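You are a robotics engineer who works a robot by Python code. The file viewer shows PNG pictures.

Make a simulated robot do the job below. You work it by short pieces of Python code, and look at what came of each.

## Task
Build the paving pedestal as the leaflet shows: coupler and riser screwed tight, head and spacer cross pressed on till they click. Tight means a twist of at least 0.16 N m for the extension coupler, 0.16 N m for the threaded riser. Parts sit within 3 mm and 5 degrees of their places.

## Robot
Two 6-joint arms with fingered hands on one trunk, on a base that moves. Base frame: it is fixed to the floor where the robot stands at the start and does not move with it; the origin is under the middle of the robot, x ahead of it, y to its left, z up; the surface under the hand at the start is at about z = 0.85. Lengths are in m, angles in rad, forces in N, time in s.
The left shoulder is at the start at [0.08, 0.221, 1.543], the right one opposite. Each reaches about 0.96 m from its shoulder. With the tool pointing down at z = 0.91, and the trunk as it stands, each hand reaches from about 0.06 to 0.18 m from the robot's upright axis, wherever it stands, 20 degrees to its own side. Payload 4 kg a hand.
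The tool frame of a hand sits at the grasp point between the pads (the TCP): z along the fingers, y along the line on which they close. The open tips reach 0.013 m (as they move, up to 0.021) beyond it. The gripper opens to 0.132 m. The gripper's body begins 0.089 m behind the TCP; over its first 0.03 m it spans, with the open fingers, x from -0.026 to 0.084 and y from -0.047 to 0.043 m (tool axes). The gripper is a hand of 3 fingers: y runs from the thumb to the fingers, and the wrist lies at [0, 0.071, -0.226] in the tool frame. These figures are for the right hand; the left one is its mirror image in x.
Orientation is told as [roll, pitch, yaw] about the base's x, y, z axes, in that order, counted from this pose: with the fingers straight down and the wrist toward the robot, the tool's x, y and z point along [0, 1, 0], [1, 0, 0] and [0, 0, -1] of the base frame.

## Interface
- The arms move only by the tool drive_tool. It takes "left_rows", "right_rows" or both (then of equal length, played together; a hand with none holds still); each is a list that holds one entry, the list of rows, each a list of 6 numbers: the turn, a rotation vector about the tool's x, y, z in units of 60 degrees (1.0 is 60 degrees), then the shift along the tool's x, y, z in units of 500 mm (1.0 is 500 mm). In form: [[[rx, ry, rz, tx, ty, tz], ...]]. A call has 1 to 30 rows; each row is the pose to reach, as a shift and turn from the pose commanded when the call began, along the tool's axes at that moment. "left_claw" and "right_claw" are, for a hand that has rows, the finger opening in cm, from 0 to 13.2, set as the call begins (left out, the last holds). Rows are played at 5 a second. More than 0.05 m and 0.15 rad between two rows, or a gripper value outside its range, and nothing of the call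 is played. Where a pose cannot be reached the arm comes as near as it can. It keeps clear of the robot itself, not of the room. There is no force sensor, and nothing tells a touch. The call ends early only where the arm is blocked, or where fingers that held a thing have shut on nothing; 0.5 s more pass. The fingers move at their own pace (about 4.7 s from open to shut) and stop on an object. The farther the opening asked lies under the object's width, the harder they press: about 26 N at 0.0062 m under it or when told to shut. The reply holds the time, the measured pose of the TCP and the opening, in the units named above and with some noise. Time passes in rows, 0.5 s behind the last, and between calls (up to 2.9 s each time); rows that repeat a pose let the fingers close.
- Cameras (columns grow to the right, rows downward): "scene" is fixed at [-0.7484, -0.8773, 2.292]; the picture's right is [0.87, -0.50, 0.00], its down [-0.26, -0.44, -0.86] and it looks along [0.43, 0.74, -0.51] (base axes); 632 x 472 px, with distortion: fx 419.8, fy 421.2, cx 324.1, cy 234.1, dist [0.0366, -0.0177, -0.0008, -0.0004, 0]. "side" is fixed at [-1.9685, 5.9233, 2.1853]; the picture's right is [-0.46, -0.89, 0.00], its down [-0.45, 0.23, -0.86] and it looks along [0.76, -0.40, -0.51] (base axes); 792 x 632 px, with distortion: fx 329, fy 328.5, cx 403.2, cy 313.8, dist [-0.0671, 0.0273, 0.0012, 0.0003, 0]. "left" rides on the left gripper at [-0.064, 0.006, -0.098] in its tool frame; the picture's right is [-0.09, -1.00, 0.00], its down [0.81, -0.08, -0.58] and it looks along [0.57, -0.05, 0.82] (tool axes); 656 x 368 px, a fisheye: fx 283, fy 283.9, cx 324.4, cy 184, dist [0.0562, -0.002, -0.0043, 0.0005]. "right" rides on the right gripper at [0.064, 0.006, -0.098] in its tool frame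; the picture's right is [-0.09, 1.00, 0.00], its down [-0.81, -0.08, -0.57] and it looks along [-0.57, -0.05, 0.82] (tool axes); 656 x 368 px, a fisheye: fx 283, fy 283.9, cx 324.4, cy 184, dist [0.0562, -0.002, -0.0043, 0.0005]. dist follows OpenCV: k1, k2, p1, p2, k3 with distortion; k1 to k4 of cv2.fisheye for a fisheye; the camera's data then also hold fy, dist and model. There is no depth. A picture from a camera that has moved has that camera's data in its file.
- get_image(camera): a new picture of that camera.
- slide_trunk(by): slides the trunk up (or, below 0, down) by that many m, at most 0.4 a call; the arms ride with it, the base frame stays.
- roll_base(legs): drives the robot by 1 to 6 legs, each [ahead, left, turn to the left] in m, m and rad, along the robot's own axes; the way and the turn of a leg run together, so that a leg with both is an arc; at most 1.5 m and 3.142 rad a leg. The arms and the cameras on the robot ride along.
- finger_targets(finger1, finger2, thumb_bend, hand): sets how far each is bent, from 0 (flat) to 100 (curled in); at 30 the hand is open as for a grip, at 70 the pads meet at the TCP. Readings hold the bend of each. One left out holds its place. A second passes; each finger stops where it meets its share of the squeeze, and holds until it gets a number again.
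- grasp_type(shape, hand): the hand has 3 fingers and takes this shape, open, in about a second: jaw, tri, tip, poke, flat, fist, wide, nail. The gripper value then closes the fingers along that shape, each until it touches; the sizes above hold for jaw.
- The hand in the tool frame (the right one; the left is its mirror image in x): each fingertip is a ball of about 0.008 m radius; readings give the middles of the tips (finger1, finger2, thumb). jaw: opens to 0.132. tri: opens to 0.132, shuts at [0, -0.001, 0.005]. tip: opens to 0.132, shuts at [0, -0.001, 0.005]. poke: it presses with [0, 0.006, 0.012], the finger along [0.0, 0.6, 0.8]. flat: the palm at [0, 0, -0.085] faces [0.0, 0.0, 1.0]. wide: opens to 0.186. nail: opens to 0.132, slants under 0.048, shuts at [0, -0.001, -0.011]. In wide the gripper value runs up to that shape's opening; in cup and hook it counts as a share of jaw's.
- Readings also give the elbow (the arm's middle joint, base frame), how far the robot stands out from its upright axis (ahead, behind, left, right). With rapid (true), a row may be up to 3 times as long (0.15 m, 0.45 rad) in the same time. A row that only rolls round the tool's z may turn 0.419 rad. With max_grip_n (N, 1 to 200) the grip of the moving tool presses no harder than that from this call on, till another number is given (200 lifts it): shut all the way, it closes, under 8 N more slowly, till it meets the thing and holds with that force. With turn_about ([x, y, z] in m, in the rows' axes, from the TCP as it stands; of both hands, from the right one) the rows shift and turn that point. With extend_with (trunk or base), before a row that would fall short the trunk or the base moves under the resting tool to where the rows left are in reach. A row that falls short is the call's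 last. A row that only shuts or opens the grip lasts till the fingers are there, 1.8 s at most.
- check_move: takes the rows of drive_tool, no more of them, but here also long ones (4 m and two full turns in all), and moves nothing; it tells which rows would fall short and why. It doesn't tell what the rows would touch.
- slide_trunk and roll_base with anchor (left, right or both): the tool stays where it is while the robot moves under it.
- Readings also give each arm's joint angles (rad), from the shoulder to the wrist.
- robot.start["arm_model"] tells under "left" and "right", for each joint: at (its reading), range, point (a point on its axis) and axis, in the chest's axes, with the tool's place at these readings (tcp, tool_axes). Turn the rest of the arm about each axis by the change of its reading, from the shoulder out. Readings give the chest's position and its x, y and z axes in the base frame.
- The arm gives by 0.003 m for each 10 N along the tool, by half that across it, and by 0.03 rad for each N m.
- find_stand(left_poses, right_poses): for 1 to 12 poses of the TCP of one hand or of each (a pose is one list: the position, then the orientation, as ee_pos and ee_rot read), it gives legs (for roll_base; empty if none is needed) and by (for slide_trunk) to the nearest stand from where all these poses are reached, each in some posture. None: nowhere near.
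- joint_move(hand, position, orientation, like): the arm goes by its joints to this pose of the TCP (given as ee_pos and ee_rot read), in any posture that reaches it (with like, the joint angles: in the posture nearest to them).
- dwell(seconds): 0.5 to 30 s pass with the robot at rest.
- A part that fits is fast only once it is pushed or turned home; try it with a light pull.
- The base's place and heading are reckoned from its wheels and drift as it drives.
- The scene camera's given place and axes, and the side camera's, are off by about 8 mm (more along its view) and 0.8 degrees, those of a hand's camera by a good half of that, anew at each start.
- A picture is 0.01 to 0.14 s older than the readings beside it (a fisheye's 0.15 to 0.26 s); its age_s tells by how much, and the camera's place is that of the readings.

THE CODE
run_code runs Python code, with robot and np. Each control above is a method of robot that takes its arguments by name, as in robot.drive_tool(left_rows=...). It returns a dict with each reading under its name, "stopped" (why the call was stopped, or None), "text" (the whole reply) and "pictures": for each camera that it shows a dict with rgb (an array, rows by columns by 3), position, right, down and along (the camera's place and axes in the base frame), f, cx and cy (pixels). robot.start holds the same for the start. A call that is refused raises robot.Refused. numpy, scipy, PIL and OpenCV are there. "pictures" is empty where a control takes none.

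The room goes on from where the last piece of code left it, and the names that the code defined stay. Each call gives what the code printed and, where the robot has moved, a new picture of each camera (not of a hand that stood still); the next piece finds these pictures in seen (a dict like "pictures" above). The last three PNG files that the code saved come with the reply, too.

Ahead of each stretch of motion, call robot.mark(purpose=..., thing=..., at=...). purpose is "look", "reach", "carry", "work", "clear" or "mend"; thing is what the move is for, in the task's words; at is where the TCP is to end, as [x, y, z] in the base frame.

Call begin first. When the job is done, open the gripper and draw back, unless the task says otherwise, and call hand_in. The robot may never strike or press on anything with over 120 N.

Request:
begin()

```text
The code runs in /workdir/runs/start0.
t: 0.0
left_ee_pos: [0.3884, 0.8069, 1.1747]
left_ee_rot: [-0.003, 0.001, -0.001]
left_opening: 0.1319
left_shape: jaw
left_bend: [30.0, 30.0, 30.0]
left_fingertips: [[-0.0118, 0.0741, 0.0049], [0.0121, 0.0749, 0.005], [-0.0005, -0.075, 0.004]]
left_joint angles: [1.0, 1.087, 0.0, 0.585, -0.637, -2.007, -1.176]
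left_elbow: [0.2681, 0.5169, 1.4]
right_ee_pos: [0.6782, -0.0808, 1.0731]
right_ee_rot: [-0.001, 0.003, 0.0]
right_opening: 0.1318
right_shape: jaw
right_bend: [30.0, 30.0, 30.0]
right_fingertips: [[0.0119, 0.0736, 0.0048], [-0.0118, 0.0745, 0.005], [-0.0002, -0.0753, 0.004]]
right_joint angles: [-0.204, 1.131, 0.0, 0.19, 0.145, -2.004, 0.218]
right_elbow: [0.4263, -0.1486, 1.4171]
trunk travel left (down, up): [-0.795, 0.045]
robot x, y, heading: [0.0004, 0.0019, 0.003]
stands out: [0.809, 0.29, 0.86, 0.302]
chest position: [0.0051, 0.0028, 1.5468]
chest axes: [[1.0, 0.0, -0.0034], [0.0, 1.0, -0.0021], [0.0034, 0.0021, 1.0]]
at 0 s; pictures: scene, right, left, side
```

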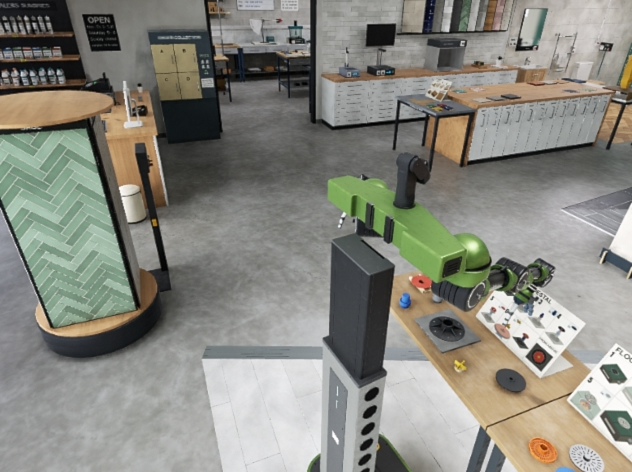

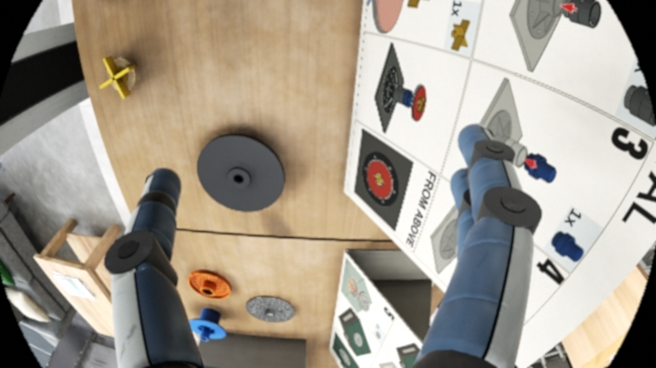

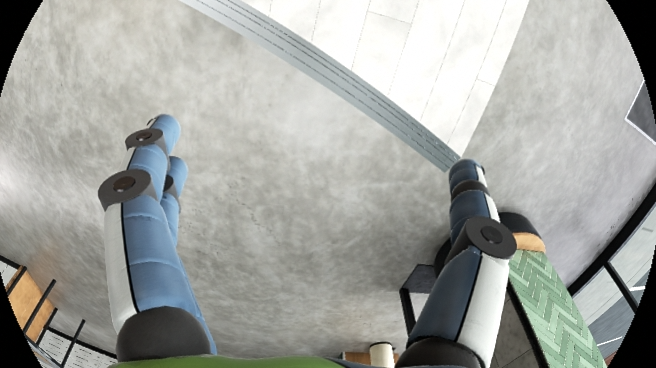

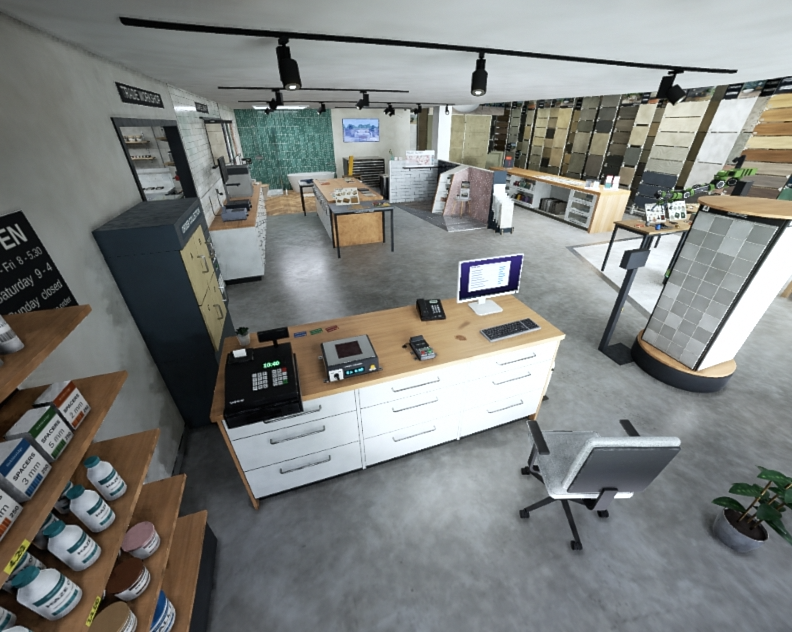

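```python
import cv2, numpy as np
from PIL import Image
print(robot.start.keys())
P=robot.start['pictures']
for k,v in P.items():
    print(k,{a:(b if a!='rgb' else b.shape) for a,b in v.items()})
print(robot.start['arm_model'])
def crop(p,box,s,name):
    im=Image.fromarray(p['rgb'] if isinstance(p,dict) else p).crop(box)
    im=im.resize((int(im.width*s),int(im.height*s)),Image.LANCZOS); im.save(name)
crop(P['scene'],(380,240,632,472),5,'a.png')
crop(P['right'],(300,0,656,368),3,'b.png')
crop(P['side'],(600,150,792,290),6,'c.png')
```

```text
dict_keys(['stopped', 'text', 't', 'left_ee_pos', 'left_ee_rot', 'left_opening', 'left_shape', 'left_bend', 'left_fingertips', 'left_joint angles', 'left_elbow', 'right_ee_pos', 'right_ee_rot', 'right_opening', 'right_shape', 'right_bend', 'right_fingertips', 'right_joint angles', 'right_elbow', 'trunk travel left (down, up)', 'robot x, y, heading', 'stands out', 'chest position', 'chest axes', 'pictures', 'arm_model'])
scene {'position': array([-0.7484, -0.8773,  2.292 ]), 'right': array([ 0.8676, -0.4972,  0.    ]), 'down': array([-0.255 , -0.4449, -0.8585]), 'along': array([ 0.4269,  0.7449, -0.5128]), 'f': 419.8, 'cx': 324.1, 'cy': 234.1, 'fy': 421.2, 'dist': array([ 0.0366, -0.0177, -0.0008, -0.0004,  0.    ]), 'model': 'radial', 'age_s': 0.088, 'rgb': (472, 632, 3)}
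right {'position': array([ 0.6824, -0.0158,  1.173 ]), 'right': array([ 9.957e-01, -9.220e-02,  2.000e-04]), 'down': array([-0.0754, -0.8138,  0.5762]), 'along': array([-0.0529, -0.5737, -0.8173]), 'f': 283.0, 'cx': 324.4, 'cy': 184.0, 'fy': 283.9, 'dist': array([ 0.0562, -0.002 , -0.0043,  0.0005]), 'model': 'fisheye', 'age_s': 0.181, 'rgb': (368, 656, 3)}
left {'position': array([0.3949, 0.7431, 1.2745]), 'right': array([-9.957e-01, -9.330e-02,  1.000e-04]), 'down': array([-0.0762,  0.8141,  0.5757]), 'along': array([-0.0537,  0.5732, -0.8176]), 'f': 283.0, 'cx': 324.4, 'cy': 184.0, 'fy': 283.9, 'dist': array([ 0.0562, -0.002 , -0.0043,  0.0005]), 'model': 'fisheye', 'age_s': 0.181, 'rgb': (368, 656, 3)}
side {'position': array([-1.9685,  5.9233,  2.1853]), 'right': array([-0.4614, -0.8872,  0.    ]), 'down': array([-0.4513,  0.2347, -0.861 ]), 'along': array([ 0.7639, -0.3973, -0.5086]), 'f': 329.0, 'cx': 403.2, 'cy': 313.8, 'fy': 328.5, 'dist': array([-0.0671,  0.0273,  0.0012,  0.0003,  0.    ]), 'model': 'radial', 'age_s': 0.088, 'rgb': (632, 792, 3)}
{'left': {'at': [0.99972, 1.08769, 0.0, 0.58538, -0.63774, -2.00695, -1.17688], 'range': [[-1.8675, 1.8675], [-1.15192, 2.16421], [0.0, 0.0], [0.03491, 2.56563], [-2.86234, 2.86234], [-2.00713, 2.00713], [-3.00197, 3.00197]], 'point': [[0.0744, 0.2173, 0.1005], [0.0748, 0.2175, -0.0031], [0.1288, 0.3015, -0.055], [0.2643, 0.5121, -0.1425], [0.3253, 0.607, -0.1686], [0.4503, 0.8016, -0.1441], [0.4056, 0.8017, -0.1979]], 'axis': [[-0.0034, -0.0021, 1.0], [0.8413, -0.5405, 0.0017], [0.0, 0.0, 0.0], [0.8413, -0.5405, 0.0017], [-0.5373, -0.8367, -0.1057], [0.7108, -0.3819, -0.5906], [0.6384, -0.0022, 0.7697]], 'slides': [False, False, False, False, False, False, False], 'tcp': [0.3809, 0.8022, -0.3701], 'tool_axes': [[-0.0001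, 1.0, 0.003], [1.0, 0.0001, 0.0057], [0.0057, 0.003, -1.0]]}, 'right': {'at': [-0.2042, 1.1315, 0.0, 0.19094, 0.14469, -2.00434, 0.21799], 'range': [[-1.8675, 1.8675], [-1.15192, 2.16421], [0.0, 0.0], [0.03491, 2.56563], [-2.86234, 2.86234], [-2.00713, 2.00713], [-3.00197, 3.00197]], 'point': [[0.0744, -0.2243, 0.0995], [0.0748, -0.2241, -0.0041], [0.1746, -0.2034, -0.0515], [0.4233, -0.1518, -0.1279], [0.5183, -0.132, -0.1912], [0.7392, -0.0862, -0.2475], [0.6945, -0.086, -0.3014]], 'axis': [[0.0034, 0.0021, -1.0], [0.2028, -0.9792, -0.0014], [0.0, 0.0, 0.0], [0.2028, -0.9792, -0.0014], [0.95, 0.1971, -0.2421], [0.1665, -0.9759, -0.1413], [-0.6387, 0.0024, -0.7695]], 'slides': [False, False, False, False, False, False, False], 'tcp': [0.6697, -0.0854, -0.4735], 'tool_axes': [[-0.0001, 1.0, 0.0032], [1.0, 0.0, 0.0053], [0.0053, 0.0032, -1.0]]}}
at 0 s; pictures: a.png, b.png, c.png
```

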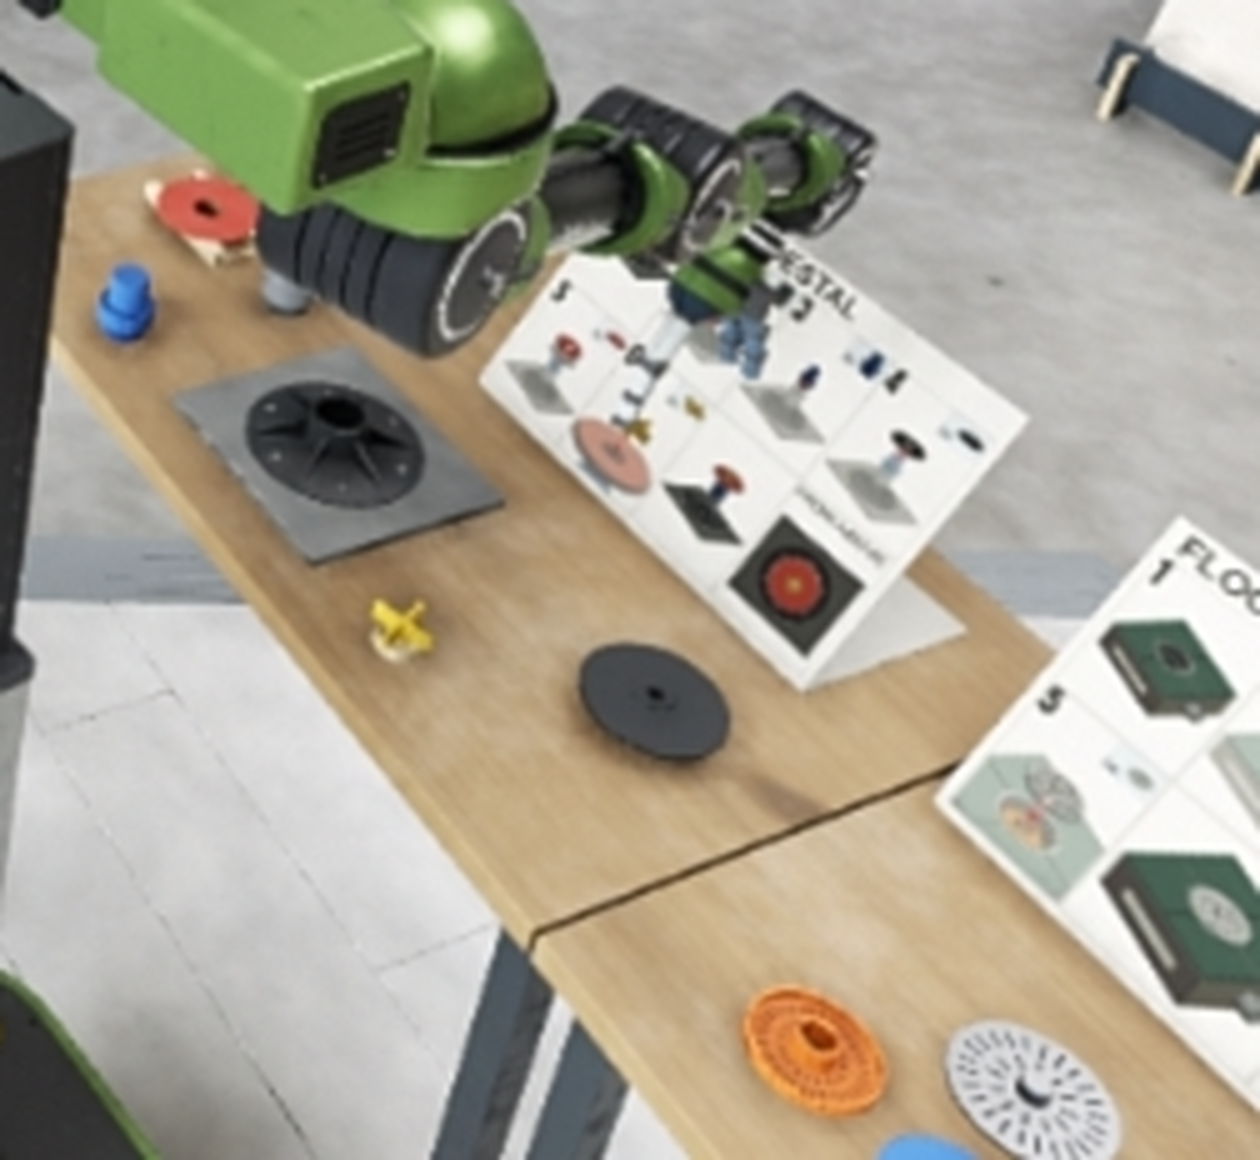

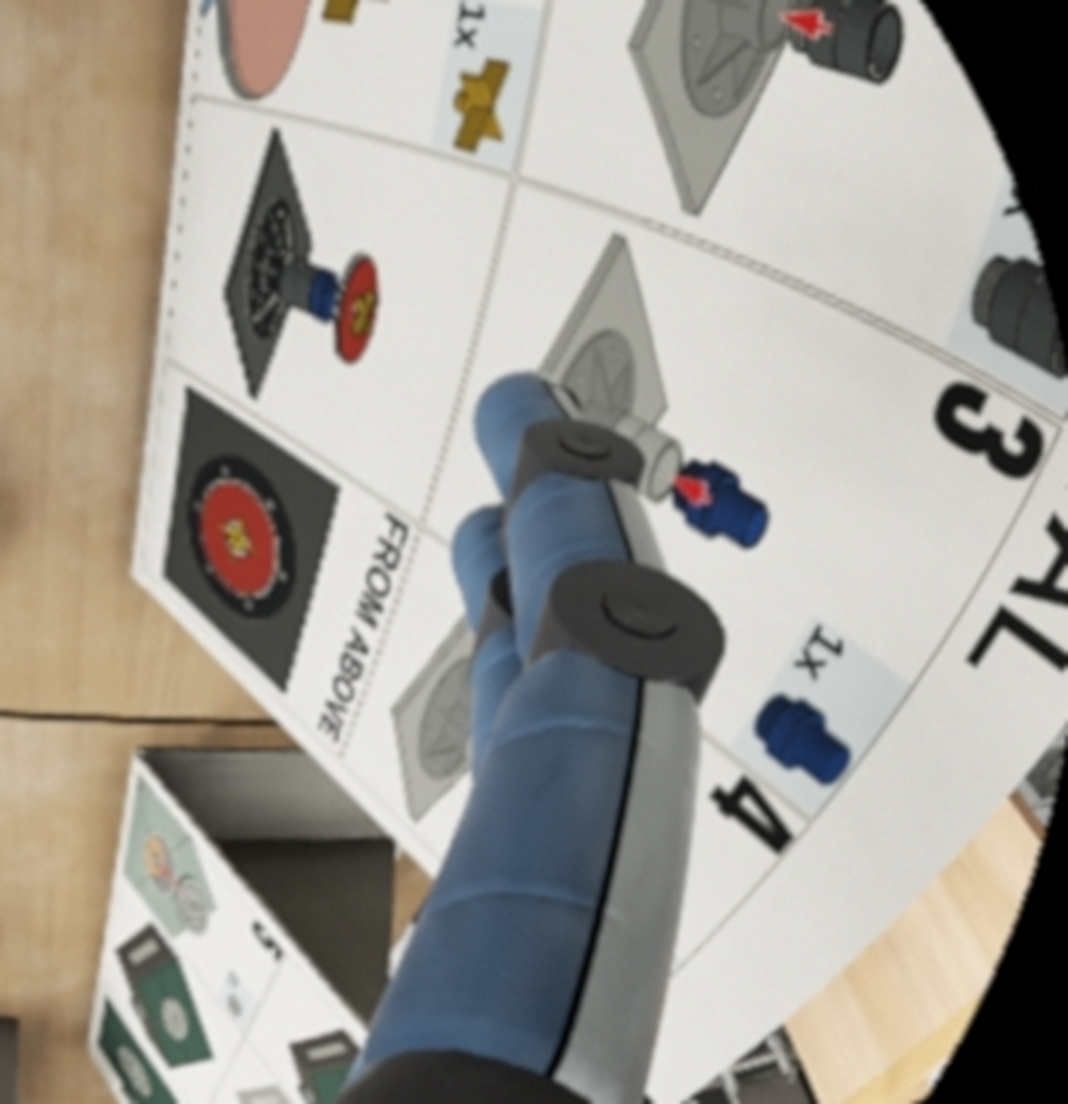

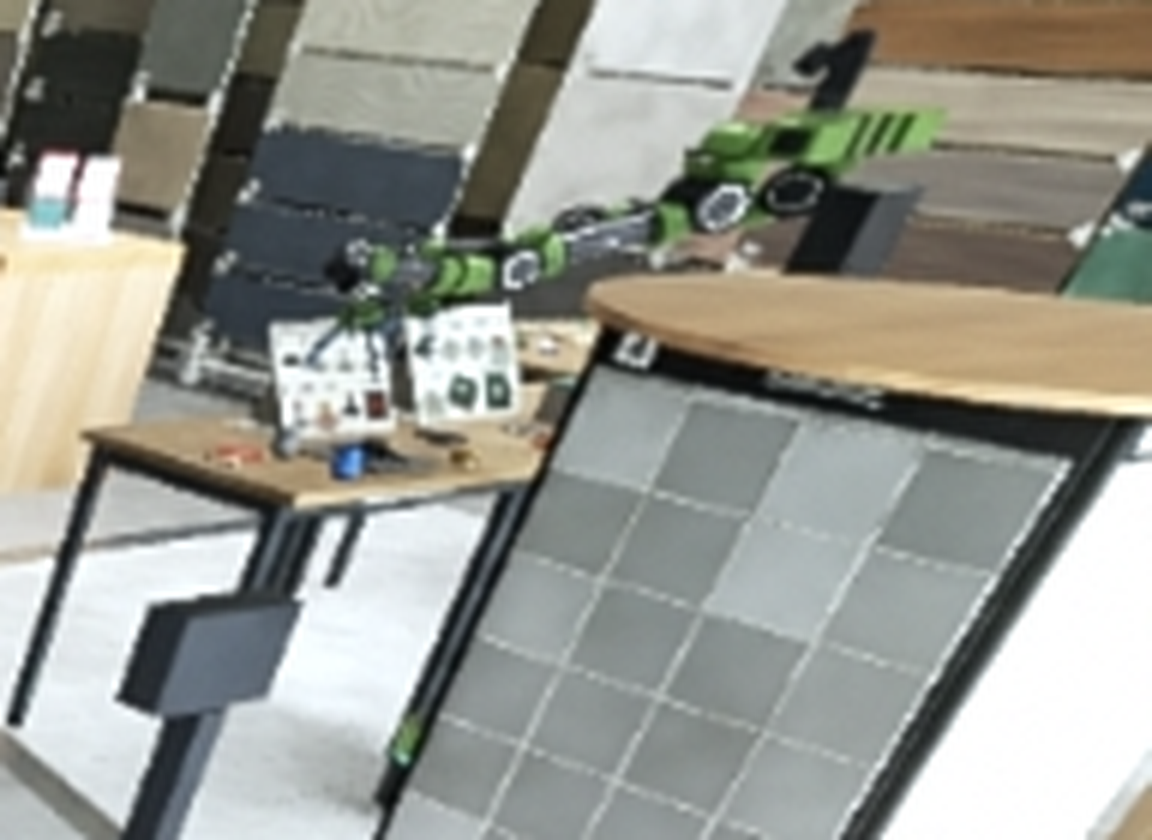

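```python
from scipy.spatial.transform import Rotation as Rot
from scipy.optimize import least_squares
np.set_printoptions(precision=4,suppress=True,linewidth=160)
def Kof(p): return np.array([[p['f'],0,p['cx']],[0,p['fy'],p['cy']],[0,0,1.]])
def Rof(p):
    M=np.stack([p['right'],p['down'],p['along']],1); u,s,vt=np.linalg.svd(M); return u@vt
def proj(p,X):
    X=np.atleast_2d(np.asarray(X,float)); c=(X-p['position'])@Rof(p); d=p['dist']
    if p['model']=='fisheye':
        r=np.hypot(c[:,0],c[:,1])+1e-12; th=np.arctan2(r,c[:,2]); td=th*(1+d[0]*th**2+d[1]*th**4+d[2]*th**6+d[3]*th**8)
        x=td*c[:,0]/r;y=td*c[:,1]/r
    else:
        a=c[:,0]/c[:,2];b=c[:,1]/c[:,2];r2=a*a+b*b;k=1+d[0]*r2+d[1]*r2**2+d[4]*r2**3
        x=a*k+2*d[2]*a*b+d[3]*(r2+2*a*a);y=b*k+d[2]*(r2+2*b*b)+2*d[3]*a*b
    return np.stack([p['f']*x+p['cx'],p['fy']*y+p['cy']],1)
def ray(p,uv):
    uv=np.atleast_2d(np.asarray(uv,float)); d=p['dist']
    if p['model']=='fisheye':
        x=(uv[:,0]-p['cx'])/p['f'];y=(uv[:,1]-p['cy'])/p['fy'];td=np.hypot(x,y)+1e-12;th=td.copy()
        for i in range(20):
            f=th*(1+d[0]*th**2+d[1]*th**4+d[2]*th**6+d[3]*th**8)-td
            th-=f/(1+3*d[0]*th**2+5*d[1]*th**4+7*d[2]*th**6+9*d[3]*th**8)
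        c=np.stack([np.sin(th)*x/td,np.sin(th)*y/td,np.cos(th)],1)
    else:
        n=cv2.undistortPoints(uv.reshape(-1,1,2),Kof(p),np.asarray(d)).reshape(-1,2)
        c=np.c_[n,np.ones(len(n))];c/=np.linalg.norm(c,axis=1)[:,None]
    return c@Rof(p).T
def onz(p,uv,z):
    r=ray(p,uv);t=(z-p['position'][2])/r[:,2];return p['position']+r*t[:,None]
def tri(obs):
    A=np.zeros((3,3));b=np.zeros(3)
    for p,uv in obs:
        r=ray(p,uv)[0];M=np.eye(3)-np.outer(r,r);A+=M;b+=M@p['position']
    X=np.linalg.solve(A,b);return X,[ (proj(p,X)[0]-uv).round(1) for p,uv in obs]
def avg(cam,n=6):
    L=[robot.get_image(camera=cam) for i in range(n)]
    ps=[l['pictures'][cam] for l in L]
    p=dict(ps[-1]);p['rgb']=np.clip(np.mean([q['rgb'].astype(float) for q in ps],0)+.5,0,255).astype(np.uint8)
    for k in ['position','right','down','along']: p[k]=np.mean([q[k] for q in ps],0)
    p['reads']=L
    return p
def plane_view(p,o,u,v,W,H,res,name=None):
    jj,ii=np.meshgrid(np.arange(int(W/res)),np.arange(int(H/res)))
    X=np.asarray(o)+jj.reshape(-1,1)*res*np.asarray(u)+ii.reshape(-1,1)*res*np.asarray(v)
    uv=proj(p,X).reshape(*ii.shape,2).astype(np.float32)
    im=cv2.remap(p['rgb'],uv[...,0],uv[...,1],cv2.INTER_CUBIC)
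    if name: Image.fromarray(im).save(name)
    return im
r=robot.get_image(camera='scene');print(r['text'])
S0=avg('scene',8);R0=avg('right',8)
print(S0['reads'][-1]['t'])
f=lambda x,y:(380+x/5-.4,240+y/5-.4)
for n,(x,y,z) in dict(blue=(127,325,.85),red=(207,208,.87),grey=(287,300,.85),basehole=(340,411,.89),plateA=(173,398,.855),plateB=(352,346,.855),plateC=(504,498,.855),plateD=(314,563,.855),cross=(395,645,.85),head=(655,695,.875),lf1=(479,380,.85),lf2=(803,688,.85),edge1=(530,940,.85),edge2=(55,335,.85)).items():
    print(n,onz(S0,f(x,y),z))
print(onz(R0,(238,177),.875),onz(R0,(118,76),.865),onz(R0,(345,192),.85))
print(tri([(S0,f(655,693)),(R0,(238,178))]))
crop(S0,(385,265,505,385),9,'a.png');crop(S0,(470,270,600,385),9,'b.png');crop(R0,(70,30,320,230),5,'c.png')
```

```text
taken
Traceback (most recent call last):
  File "code2", line 52, in <module>
    print(S0['reads'][-1]['t'])
          ~~~~~~~~~~~~~~~^^^^^
KeyError: 't'
at 0 s; pictures: none, as the robot has not moved
```

```python
print(S0['reads'][-1].keys())
f=lambda x,y:(380+x/5-.4,240+y/5-.4)
for n,(x,y,z) in dict(blue=(127,325,.85),red=(207,208,.87),grey=(287,300,.85),basehole=(340,411,.89),plateA=(173,398,.855),plateB=(352,346,.855),plateC=(504,498,.855),plateD=(314,563,.855),cross=(395,645,.85),head=(655,695,.875),lf1=(479,380,.85),lf2=(803,688,.85),edge1=(530,940,.85),edge2=(55,335,.85)).items():
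    print(n,onz(S0,f(x,y),z))
print(onz(R0,(238,177),.875),onz(R0,(118,76),.865),onz(R0,(345,192),.85))
print(tri([(S0,f(655,693)),(R0,(238,178))]))
print(tri([(S0,f(803,688)),(R0,(345,192))]))
crop(S0,(385,265,505,385),9,'a.png');crop(S0,(470,270,600,385),9,'b.png');crop(R0,(70,30,320,230),5,'c.png')
```

```text
dict_keys(['stopped', 'text', 'taken', 'pictures'])
blue [[0.4627 0.3858 0.85  ]]
red [[0.6494 0.4792 0.87  ]]
grey [[0.6356 0.3337 0.85  ]]
basehole [[0.5264 0.151  0.89  ]]
plateA [[0.4275 0.2723 0.855 ]]
plateB [[0.6378 0.2419 0.855 ]]
plateC [[0.6072 0.0142 0.855 ]]
plateD [[0.3956 0.0415 0.855 ]]
cross [[ 0.3941 -0.0601  0.85  ]]
head [[ 0.5231 -0.2182  0.875 ]]
lf1 [[0.7165 0.145  0.85  ]]
lf2 [[ 0.6603 -0.2628  0.85  ]]
edge1 [[ 0.2752 -0.3143  0.85  ]]
edge2 [[0.3877 0.4104 0.85  ]]
[[ 0.5523 -0.2036  0.875 ]] [[ 0.4227 -0.0458  0.865 ]] [[ 0.6895 -0.2591  0.85  ]]
(array([ 0.5426, -0.2119,  0.8587]), [array([1.1, 0.1]), array([-2.1, -2. ])])
(array([ 0.6833, -0.2607,  0.837 ]), [array([ 2.3, -0.4]), array([-4.7, -4.1])])
at 0 s; pictures: a.png, b.png, c.png
```

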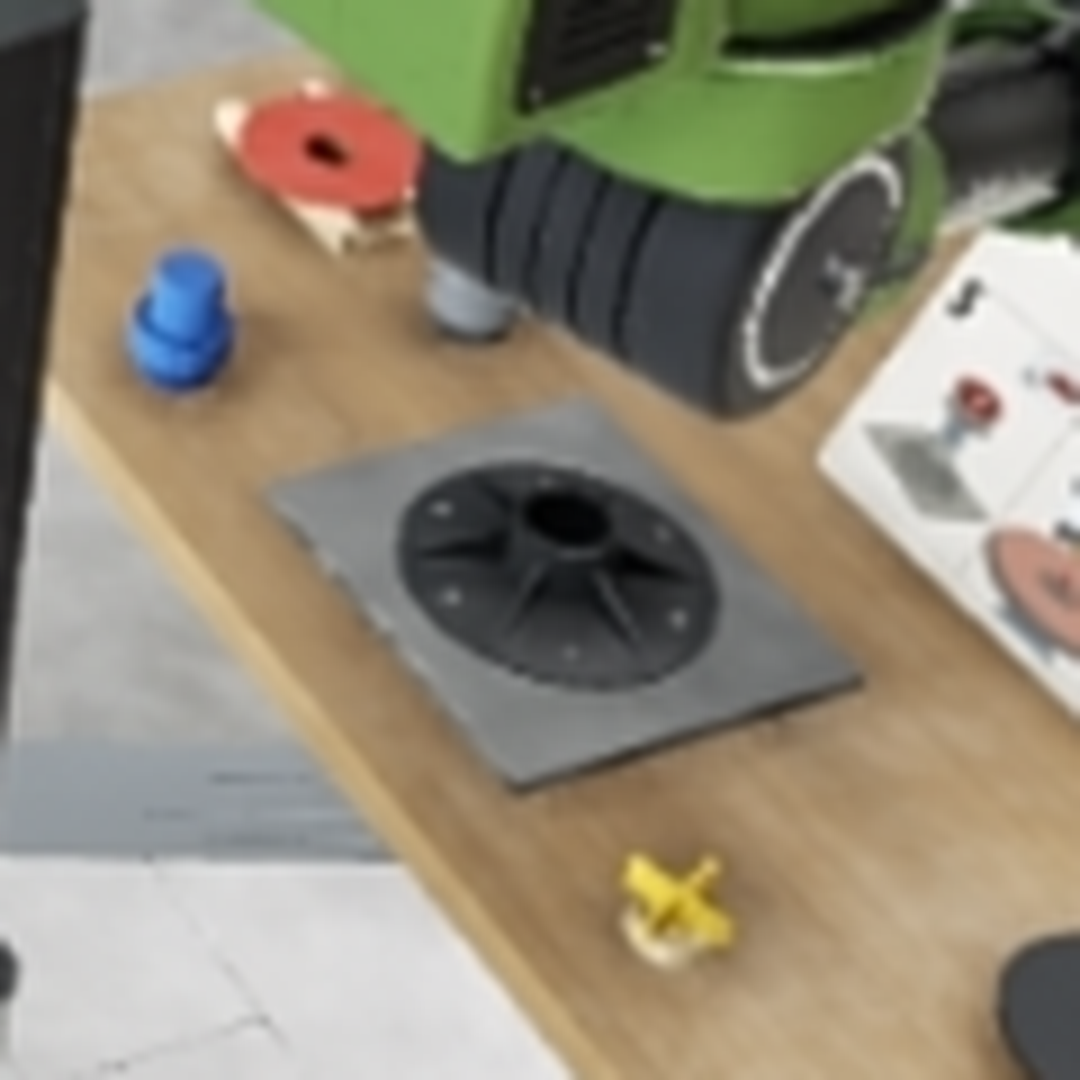

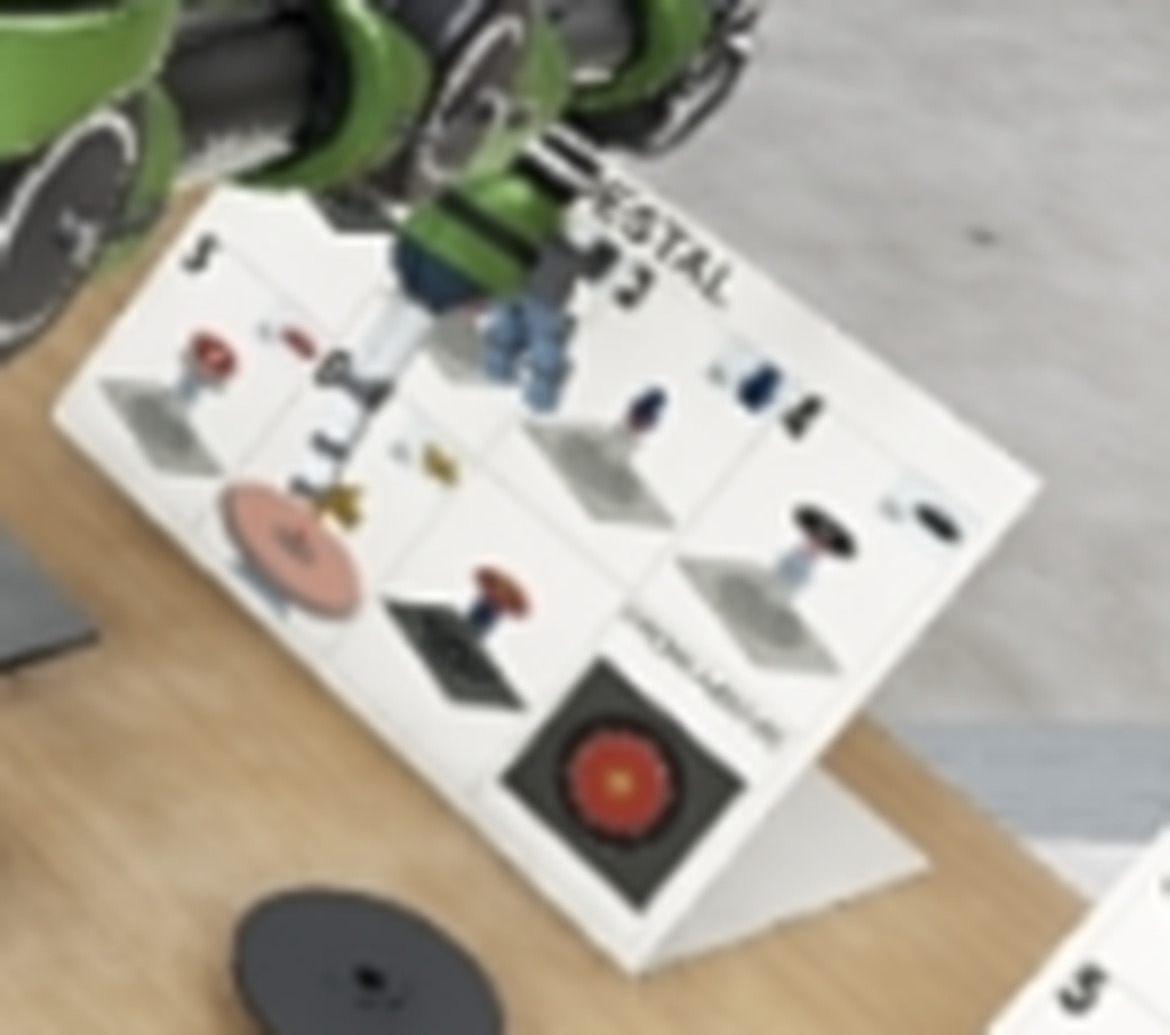

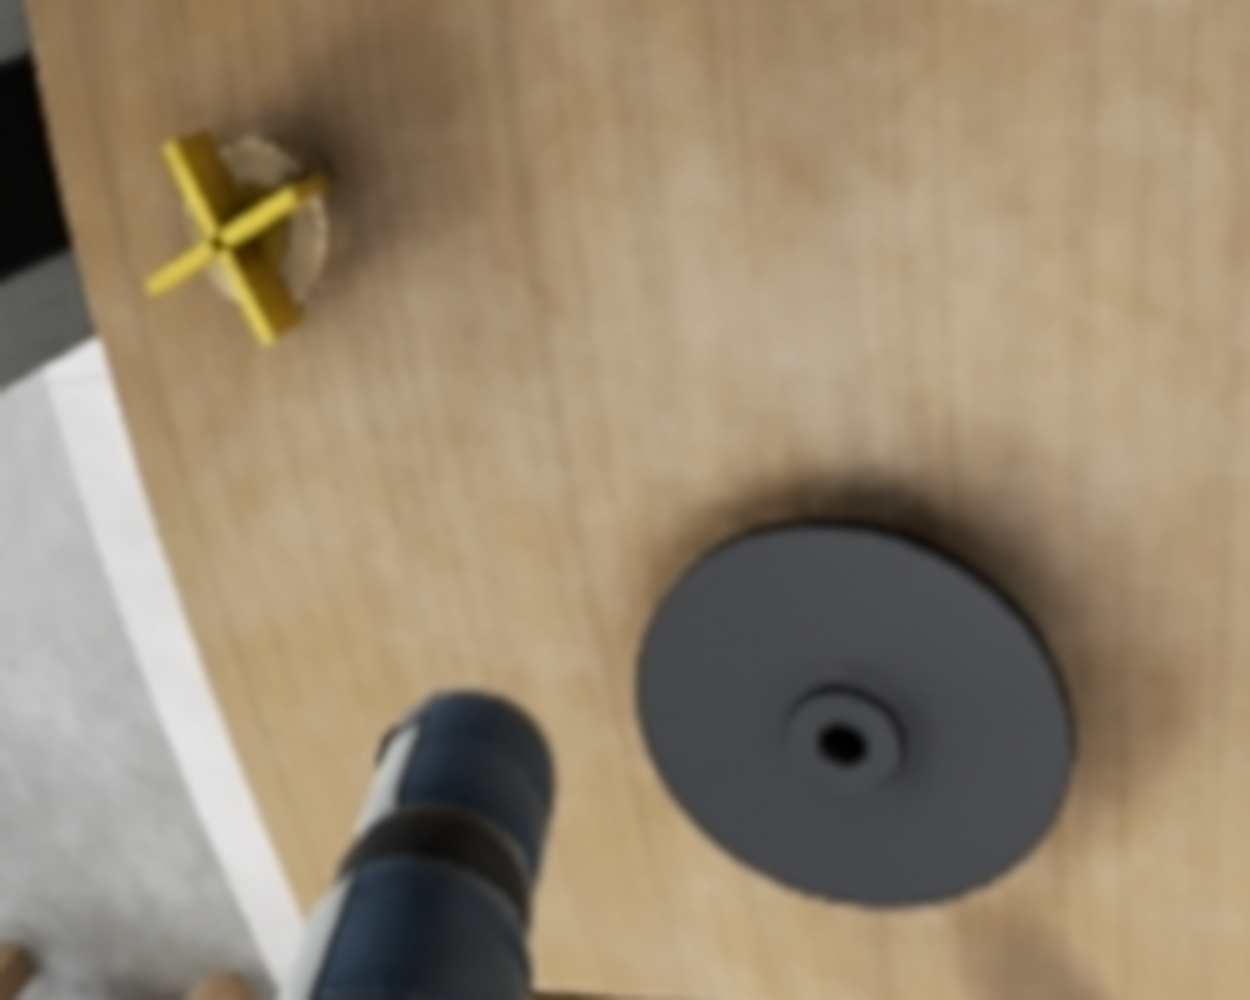

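```python
AM=robot.start['arm_model']
R00=np.array([[0,1,0],[1,0,0],[0,0,-1.]]).T
def rpy2R(r): return Rot.from_euler('xyz',r).as_matrix()@R00
def R2rpy(R): return Rot.from_matrix(R@R00.T).as_euler('xyz')
def rv(a,t):
    a=np.asarray(a,float);n=np.linalg.norm(a)
    if n<1e-9: return np.eye(3)
    a=a/n;K=np.array([[0,-a[2],a[1]],[a[2],0,-a[0]],[-a[1],a[0],0]]);return np.eye(3)+np.sin(t)*K+(1-np.cos(t))*K@K
def fk(h,q,pts=False):
    m=AM[h];R=np.eye(3);t=np.zeros(3);Ps=[];As=[]
    for i in range(7):
        p=np.array(m['point'][i]);Ps.append(R@p+t);As.append(R@np.array(m['axis'][i]))
        Ri=rv(m['axis'][i],q[i]-m['at'][i]);t=R@(p-Ri@p)+t;R=R@Ri
    x=R@np.array(m['tcp'])+t;T=R@np.array(m['tool_axes']).T
    return (x,T,np.array(Ps),np.array(As)) if pts else (x,T)
IDX=[0,1,3,4,5,6]
def ik(h,pos,R,chest,q0,head=0.,it=60):
    C=rv([0,0,1],head);pos=C.T@(np.asarray(pos)-chest);R=C.T@R
    rg=np.array(AM[h]['range']);q=np.array(q0,float)
    for k in range(it):
        x,T,Ps,As=fk(h,q,True)
        e=np.r_[pos-x,0.3*Rot.from_matrix(R@T.T).as_rotvec()]
        if np.linalg.norm(e)<1e-4:break
        J=np.array([np.r_[np.cross(As[i],x-Ps[i]),0.3*As[i]] for i in IDX]).T
        dq=J.T@np.linalg.solve(J@J.T+1e-4*np.eye(6),e);m=np.abs(dq).max()
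        if m>0.4:dq*=0.4/m
        q[IDX]+=dq;q=np.clip(q,rg[:,0],rg[:,1])
    mar=min((q-rg[:,0])[IDX].min(),(rg[:,1]-q)[IDX].min())
    return q,np.linalg.norm(e),mar
ch0=np.array(robot.start['chest position'])
for h in ['left','right']:
  for dz in [0,-.15,-.3]:
    print(h,dz)
    for sg in [1,-1]:
        q=np.array(AM[h]['at']);q[0]=0;q[4]=0;q[6]=0;q[3]=1
        for yaw in range(0,181,30):
            q,e,m=ik(h,[0.55,0.16,0.93],rpy2R([0,0,sg*np.radians(yaw)]),ch0+[0,0,dz],q)
            print('  ',sg*yaw,q[IDX].round(2),round(e,3),round(m,2))
```

```text
left 0
   0 [-0.11  0.48  0.99  0.09 -2.01  0.14] 0.061 0.0
   30 [-0.05  0.44  1.05  0.41 -2.01  0.66] 0.024 0.0
   60 [ 0.    0.35  1.19  0.62 -1.87  1.13] 0.0 0.14
   90 [ 0.02  0.24  1.34  0.7  -1.59  1.56] 0.0 0.41
   120 [ 0.    0.14  1.47  0.62 -1.28  2.02] 0.0 0.73
   150 [-0.06  0.07  1.56  0.35 -1.01  2.59] 0.0 0.41
   180 [-0.15  0.07  1.57 -0.12 -0.95  3.  ] 0.103 0.0
   0 [-0.11  0.48  0.99  0.09 -2.01  0.14] 0.061 0.0
   -30 [-0.18  0.47  1.01 -0.26 -2.01 -0.41] 0.048 0.0
   -60 [-0.24  0.4   1.12 -0.53 -1.98 -0.91] 0.0 0.03
   -90 [-0.27  0.3   1.26 -0.68 -1.74 -1.35] 0.0 0.27
   -120 [-0.28  0.19  1.41 -0.68 -1.44 -1.78] 0.0 0.57
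   -150 [-0.23  0.1   1.52 -0.51 -1.13 -2.28] 0.0 0.72
   -180 [-0.15  0.06  1.58 -0.12 -0.95 -2.95] 0.0 0.05
left -0.15
   0 [-0.09  0.5   1.59  0.18 -2.01  0.23] 0.299 0.0
   30 [-0.02  0.47  1.52  0.61 -2.01  0.95] 0.192 0.0
   60 [ 0.01  0.38  1.59  0.77 -2.01  1.44] 0.076 0.0
   90 [ 0.02  0.29  1.72  0.75 -1.91  1.85] 0.0 0.09
   120 [ 0.    0.2   1.84  0.59 -1.63  2.26] 0.0 0.37
   150 [-0.06  0.14  1.92  0.3  -1.42  2.73] 0.0 0.27
   180 [-0.15  0.13  1.93 -0.1  -1.38  3.  ] 0.087 0.0
   0 [-0.09  0.5   1.59  0.18 -2.01  0.23] 0.299 0.0
   -30 [-0.22  0.49  1.54 -0.44 -2.01 -0.63] 0.25 0.0
   -60 [-0.25  0.43  1.54 -0.71 -2.01 -1.21] 0.133 0.0
   -90 [-0.27  0.33  1.65 -0.77 -2.01 -1.65] 0.019 0.0
   -120 [-0.27  0.24  1.78 -0.69 -1.77 -2.05] 0.0 0.24
   -150 [-0.23  0.16  1.89 -0.45 -1.51 -2.49] 0.0 0.49
   -180 [-0.15  0.12  1.94 -0.1  -1.37 -3.  ] 0.001 0.0
left -0.3
   0 [ 0.1   0.82  1.67  1.08 -2.01  1.  ] 0.452 0.0
   30 [ 0.04  0.72  1.64  1.14 -2.01  1.5 ] 0.297 0.0
   60 [ 0.03  0.6   1.76  1.08 -2.01  1.86] 0.172 0.0
   90 [ 0.03  0.49  1.9   0.91 -2.01  2.17] 0.066 0.0
   120 [ 0.    0.42  2.03  0.65 -1.97  2.5 ] 0.0 0.04
   150 [-0.06  0.37  2.12  0.3  -1.83  2.86] 0.0 0.14
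   180 [-0.15  0.36  2.13 -0.1  -1.8   3.  ] 0.074 0.0
   0 [ 0.1   0.82  1.67  1.08 -2.01  1.  ] 0.452 0.0
   -30 [ 0.18  1.02  1.34  1.37 -2.01  0.79] 0.58 0.0
   -60 [-0.29  0.65  1.7  -1.12 -2.01 -1.69] 0.232 0.0
   -90 [-0.29  0.54  1.84 -1.   -2.01 -2.02] 0.117 0.0
   -120 [-0.27  0.45  1.97 -0.78 -2.01 -2.33] 0.022 0.0
   -150 [-0.23  0.39  2.08 -0.48 -1.89 -2.68] 0.0 0.12
   -180 [-0.15  0.36  2.13 -0.1  -1.8  -3.  ] 0.014 0.0
right 0
   0 [-0.61  0.79  0.51  0.38 -1.87  0.61] 0.044 0.14
   30 [-0.67  0.8   0.51  0.09 -1.99  0.14] 0.055 0.02
   60 [-0.72  0.8   0.51 -0.21 -1.96 -0.33] 0.052 0.05
   90 [-0.77  0.79  0.51 -0.47 -1.78 -0.78] 0.037 0.22
   120 [-0.79  0.78  0.48 -0.66 -1.49 -1.17] 0.01 0.45
   150 [-0.8   0.65  0.69 -0.72 -1.24 -1.62] 0.0 0.66
   180 [-0.76  0.51  0.94 -0.56 -0.98 -2.17] 0.0 0.83
   0 [-0.61  0.79  0.51  0.38 -1.87  0.61] 0.044 0.14
   -30 [-0.58  0.77  0.51  0.6  -1.63  1.03] 0.022 0.38
   -60 [-0.56  0.75  0.52  0.73 -1.31  1.4 ] 0.0 0.48
   -90 [-0.58  0.56  0.86  0.65 -1.09  1.94] 0.0 0.82
   -120 [-0.63  0.46  1.01  0.35 -0.85  2.58] 0.0 0.42
   -150 [-0.7   0.46  1.02 -0.16 -0.81  3.  ] 0.122 0.0
   -180 [-0.78  0.71  0.66 -0.59 -0.93  3.  ] 0.365 0.0
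right -0.15
   0 [-0.61  0.91  0.66  0.45 -2.01  0.75] 0.046 0.0
   30 [-0.66  1.01  0.46  0.11 -2.01  0.17] 0.061 0.0
   60 [-0.72  0.98  0.52 -0.25 -2.01 -0.4 ] 0.061 0.0
   90 [-0.77  0.86  0.76 -0.56 -2.01 -0.96] 0.026 0.0
   120 [-0.79  0.72  1.01 -0.7  -1.87 -1.47] 0.0 0.14
   150 [-0.8   0.6   1.23 -0.67 -1.61 -1.93] 0.0 0.4
   180 [-0.76  0.5   1.38 -0.47 -1.37 -2.41] 0.0 0.59
   0 [-0.61  0.91  0.66  0.45 -2.01  0.75] 0.046 0.0
   -30 [-0.58  0.77  0.92  0.67 -1.96  1.28] 0.0 0.04
   -60 [-0.56  0.64  1.15  0.71 -1.72  1.75] 0.0 0.29
   -90 [-0.58  0.54  1.33  0.57 -1.46  2.21] 0.0 0.55
   -120 [-0.63  0.47  1.44  0.27 -1.27  2.74] 0.0 0.27
   -150 [-0.7   0.47  1.45 -0.12 -1.23  3.  ] 0.1 0.0
   -180 [-0.76  0.6   1.28 -0.47 -1.36  3.  ] 0.274 0.0
right -0.3
   0 [-0.59  0.99  1.    0.64 -2.01  1.02] 0.186 0.0
   30 [-0.65  1.05  1.01  0.21 -2.01  0.29] 0.282 0.0
   60 [-0.75  1.04  0.98 -0.42 -2.01 -0.61] 0.246 0.0
   90 [-0.78  0.95  1.05 -0.74 -2.01 -1.25] 0.145 0.0
   120 [-0.8   0.84  1.25 -0.82 -2.01 -1.73] 0.045 0.0
   150 [-0.8   0.74  1.44 -0.71 -1.88 -2.15] 0.0 0.13
   180 [-0.76  0.66  1.58 -0.46 -1.69 -2.57] 0.0 0.32
   0 [-0.59  0.99  1.    0.64 -2.01  1.02] 0.186 0.0
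   -30 [-0.57  0.88  1.17  0.81 -2.01  1.55] 0.085 0.0
   -60 [-0.56  0.77  1.37  0.77 -1.97  1.99] 0.0 0.03
   -90 [-0.58  0.69  1.53  0.58 -1.76  2.4 ] 0.0 0.25
   -120 [-0.63  0.63  1.63  0.26 -1.61  2.83] 0.0 0.17
   -150 [-0.7   0.63  1.64 -0.11 -1.59  3.  ] 0.086 0.0
   -180 [-0.76  0.72  1.51 -0.46 -1.67  3.  ] 0.224 0.0
at 0 s; pictures: none, as the robot has not moved
```

```python
# correct the scene camera roughly, get leaflet plane
A=np.array([0.6895,-0.2591,0.85]); u=np.array([0.7165-0.6603,0.145+0.2628,0]);W=np.linalg.norm(u);u/=W
n=np.array([u[1],-u[0],0])
a0=onz(S0,f(803,688),.85)[0]; r=ray(S0,f(1030,415))[0]
t=((a0-S0['position'])@u)/(r@u); top=S0['position']+t*r; v=top-a0; H=np.linalg.norm(v); v/=H
print(W,H,v,np.degrees(np.arcsin(v[2])),A+v*H,A+v*H+u*W,A+u*W)
plane_view(R0,A+u*(W+.01)+v*(H+.01),-u,-v,W+.02,H+.02,0.0003,'a.png')
plane_view(S0,a0+u*(W+.01)+v*(H+.01),-u,-v,W+.02,H+.02,0.0003,'b.png');
LF=dict(A=A,u=u,v=v,W=W,H=H)
```

```text
0.41165432100246435 0.29691886583214155 [ 0.5056 -0.0697  0.8599] 59.30985705502177 [ 0.8396 -0.2798  1.1053] [0.8958 0.128  1.1053] [0.7457 0.1487 0.85  ]
at 0 s; pictures: a.png, b.png
```

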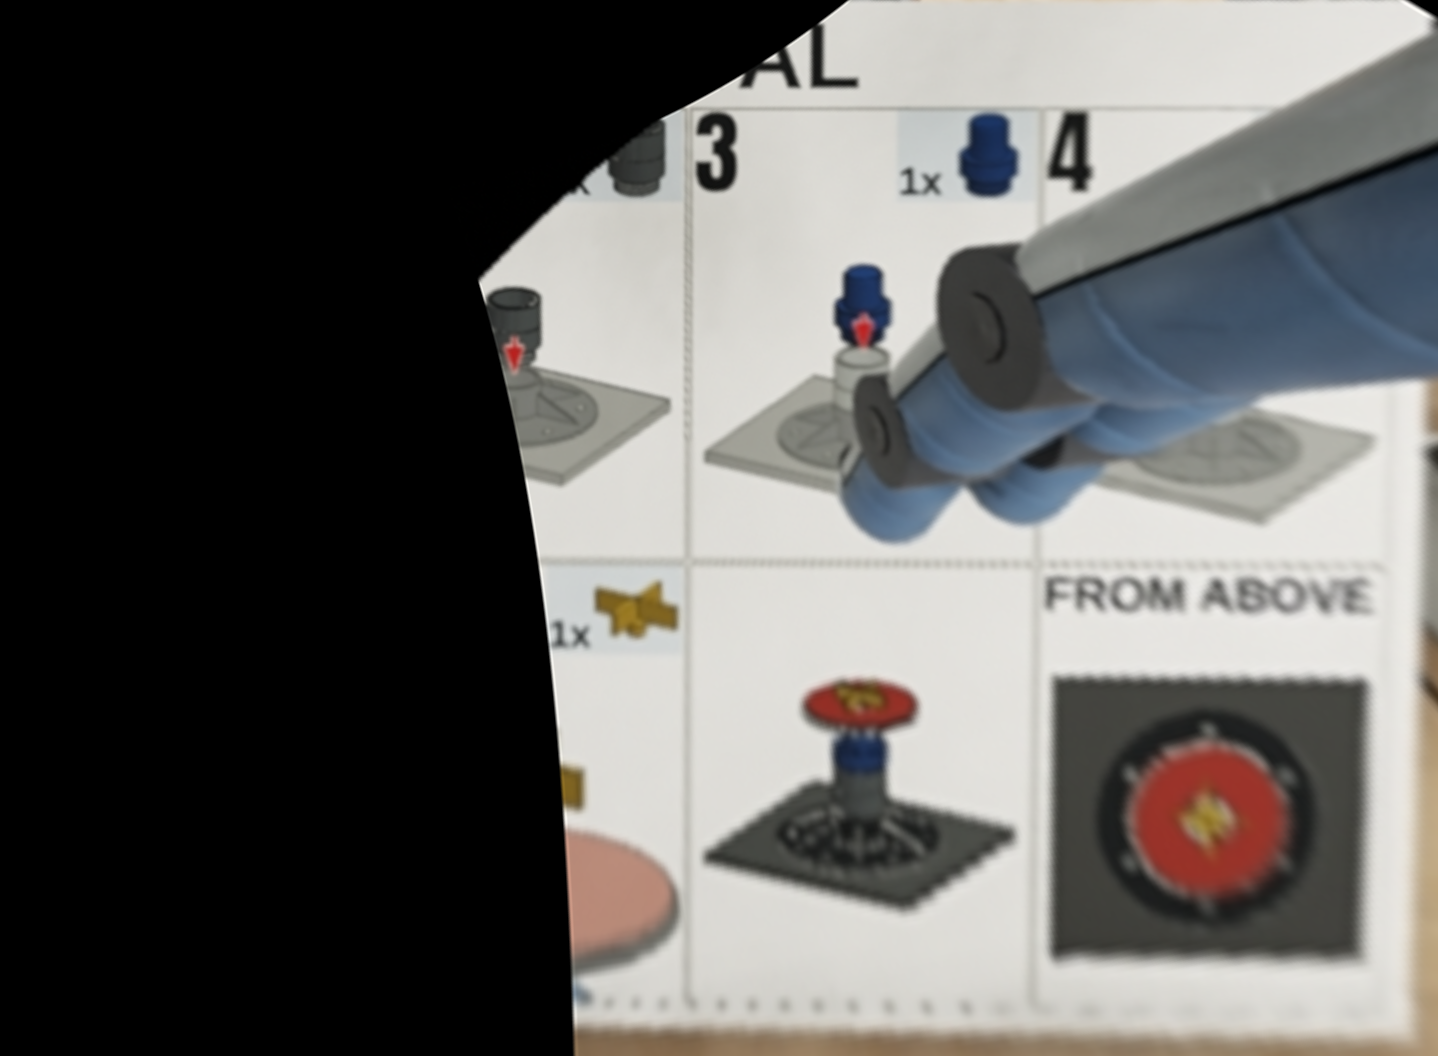

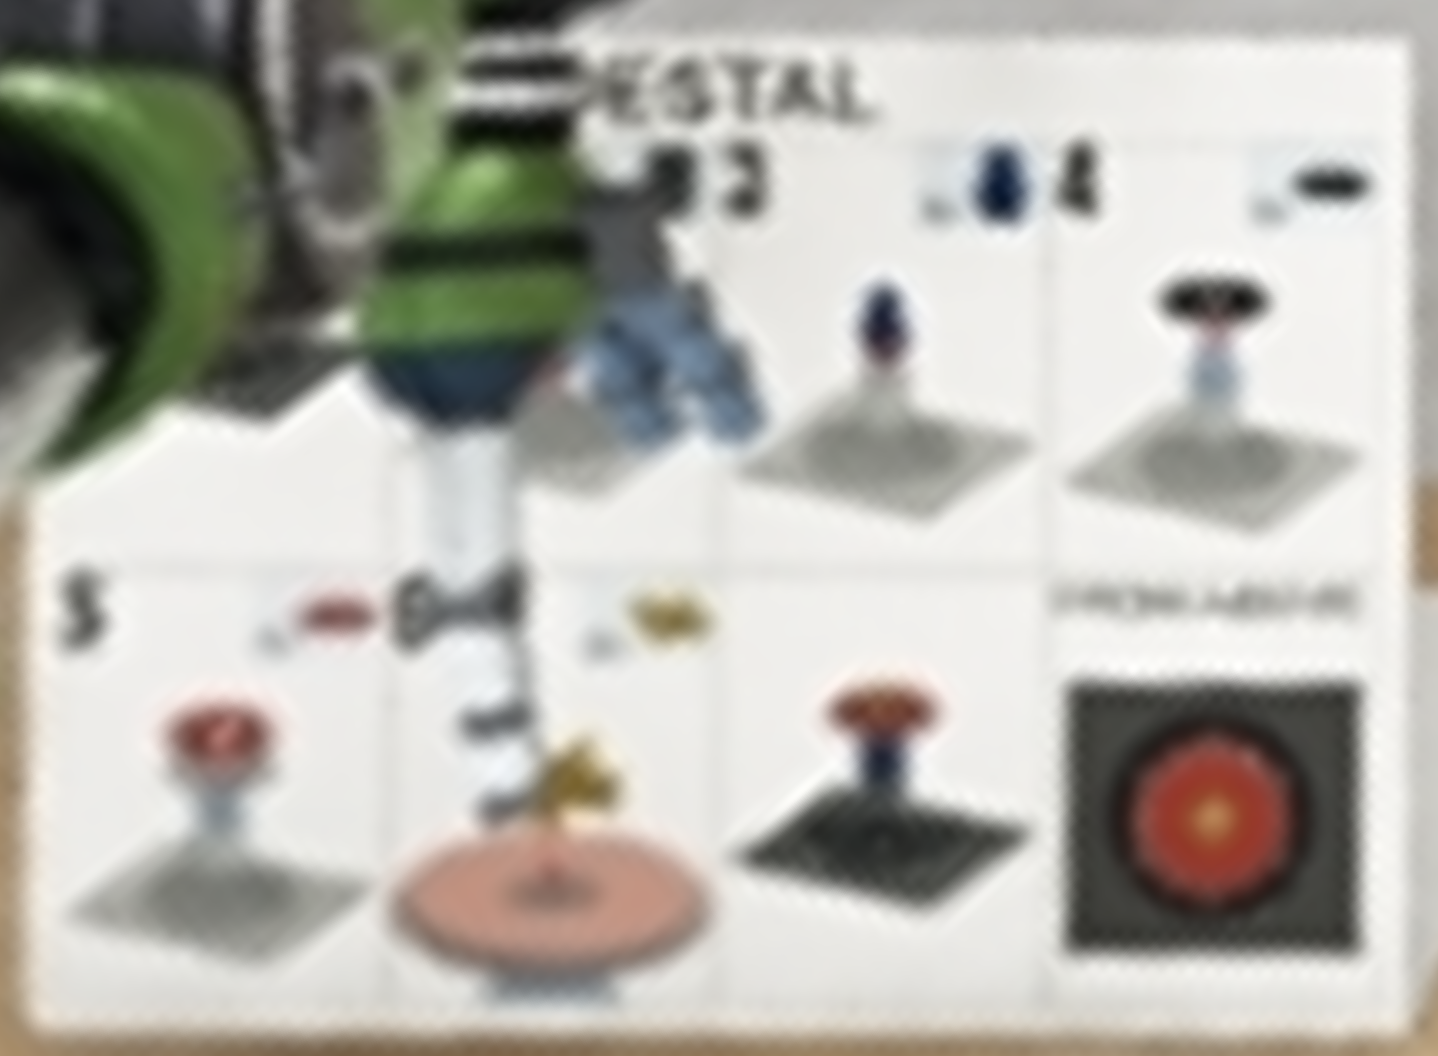

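```python
def yawscan(h,pos,ch,step=10):
    out={}
    for yaw in range(-200,201,step):
        best=None
        for q6 in [np.clip(np.radians(yaw)*(1 if h=='left' else -1),-2.8,2.8)]:
            q=np.array([0,.5,0,1,0,-1.5,q6])
            q,e,m=ik(h,pos,rpy2R([0,0,np.radians(yaw)]),ch,q,it=30)
            ok=e<1e-3 and m>0.01 and abs(q[6]-q6)<1.5
        out[yaw]=ok
    return ''.join(('#' if out[y] else '.')+('|' if y%90==0 else '') for y in out)
for dx in [0,-.03,-.05,-.07,-.09]:
  for dz in [0,.04]:
    print(dx,dz)
    for z in [.93,.98]:
        print('    ',z,yawscan('left',[.553,.163,z],ch0+[dx,0,dz]))
    print('   coup',yawscan('left',[.665,.345,.895],ch0+[dx,0,dz]))
```

```text
0 0
     0.93 ..#|#########|###......|....#####|#######..|..
     0.98 ..#|#########|#........|.....####|#######..|..
   coup ...|.#######.|.........|.........|..#######|..
0 0.04
     0.93 ..#|#########|#######.#|#########|#######..|..
     0.98 ..#|#########|##.......|....#####|#######..|..
   coup ...|.#####...|.........|.........|.....####|..
-0.03 0
     0.93 ..#|#########|####.....|...######|#######..|..
     0.98 ..#|#########|##.......|.....####|#######..|..
   coup ...|.#####...|.........|.........|.....####|..
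-0.03 0.04
     0.93 ..#|#########|#########|#########|#######..|..
     0.98 ..#|#########|###......|...######|#######..|..
   coup ...|.........|.........|.........|.........|..
-0.05 0
     0.93 ..#|#########|#########|#########|#######..|..
     0.98 ...|#########|##.......|....#####|#######..|..
   coup ...|.##......|.........|.........|.......##|..
-0.05 0.04
     0.93 ..#|#########|####.....|...######|#######..|..
     0.98 ..#|#########|#####....|..#######|#######..|..
   coup ...|.........|.........|.........|.........|..
-0.07 0
     0.93 ..#|#########|#####....|..#######|#######..|..
     0.98 ...|#########|###......|....#####|#######..|..
   coup ...|.........|.........|.........|.........|..
-0.07 0.04
     0.93 ..#|#########|##.......|.....####|#######..|..
     0.98 ..#|#########|#######..|#########|#######..|..
   coup ...|.........|.........|.........|.........|..
-0.09 0
     0.93 ..#|#########|##.......|....#####|#######..|..
     0.98 ...|#########|#########|#########|#######..|..
   coup ...|.........|.........|.........|.........|..
-0.09 0.04
     0.93 ..#|#########|.........|.......##|#######..|..
     0.98 ..#|#########|###......|....#####|#######..|..
   coup ...|.........|.........|.........|.........|..
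at 0 s; pictures: none, as the robot has not moved
```

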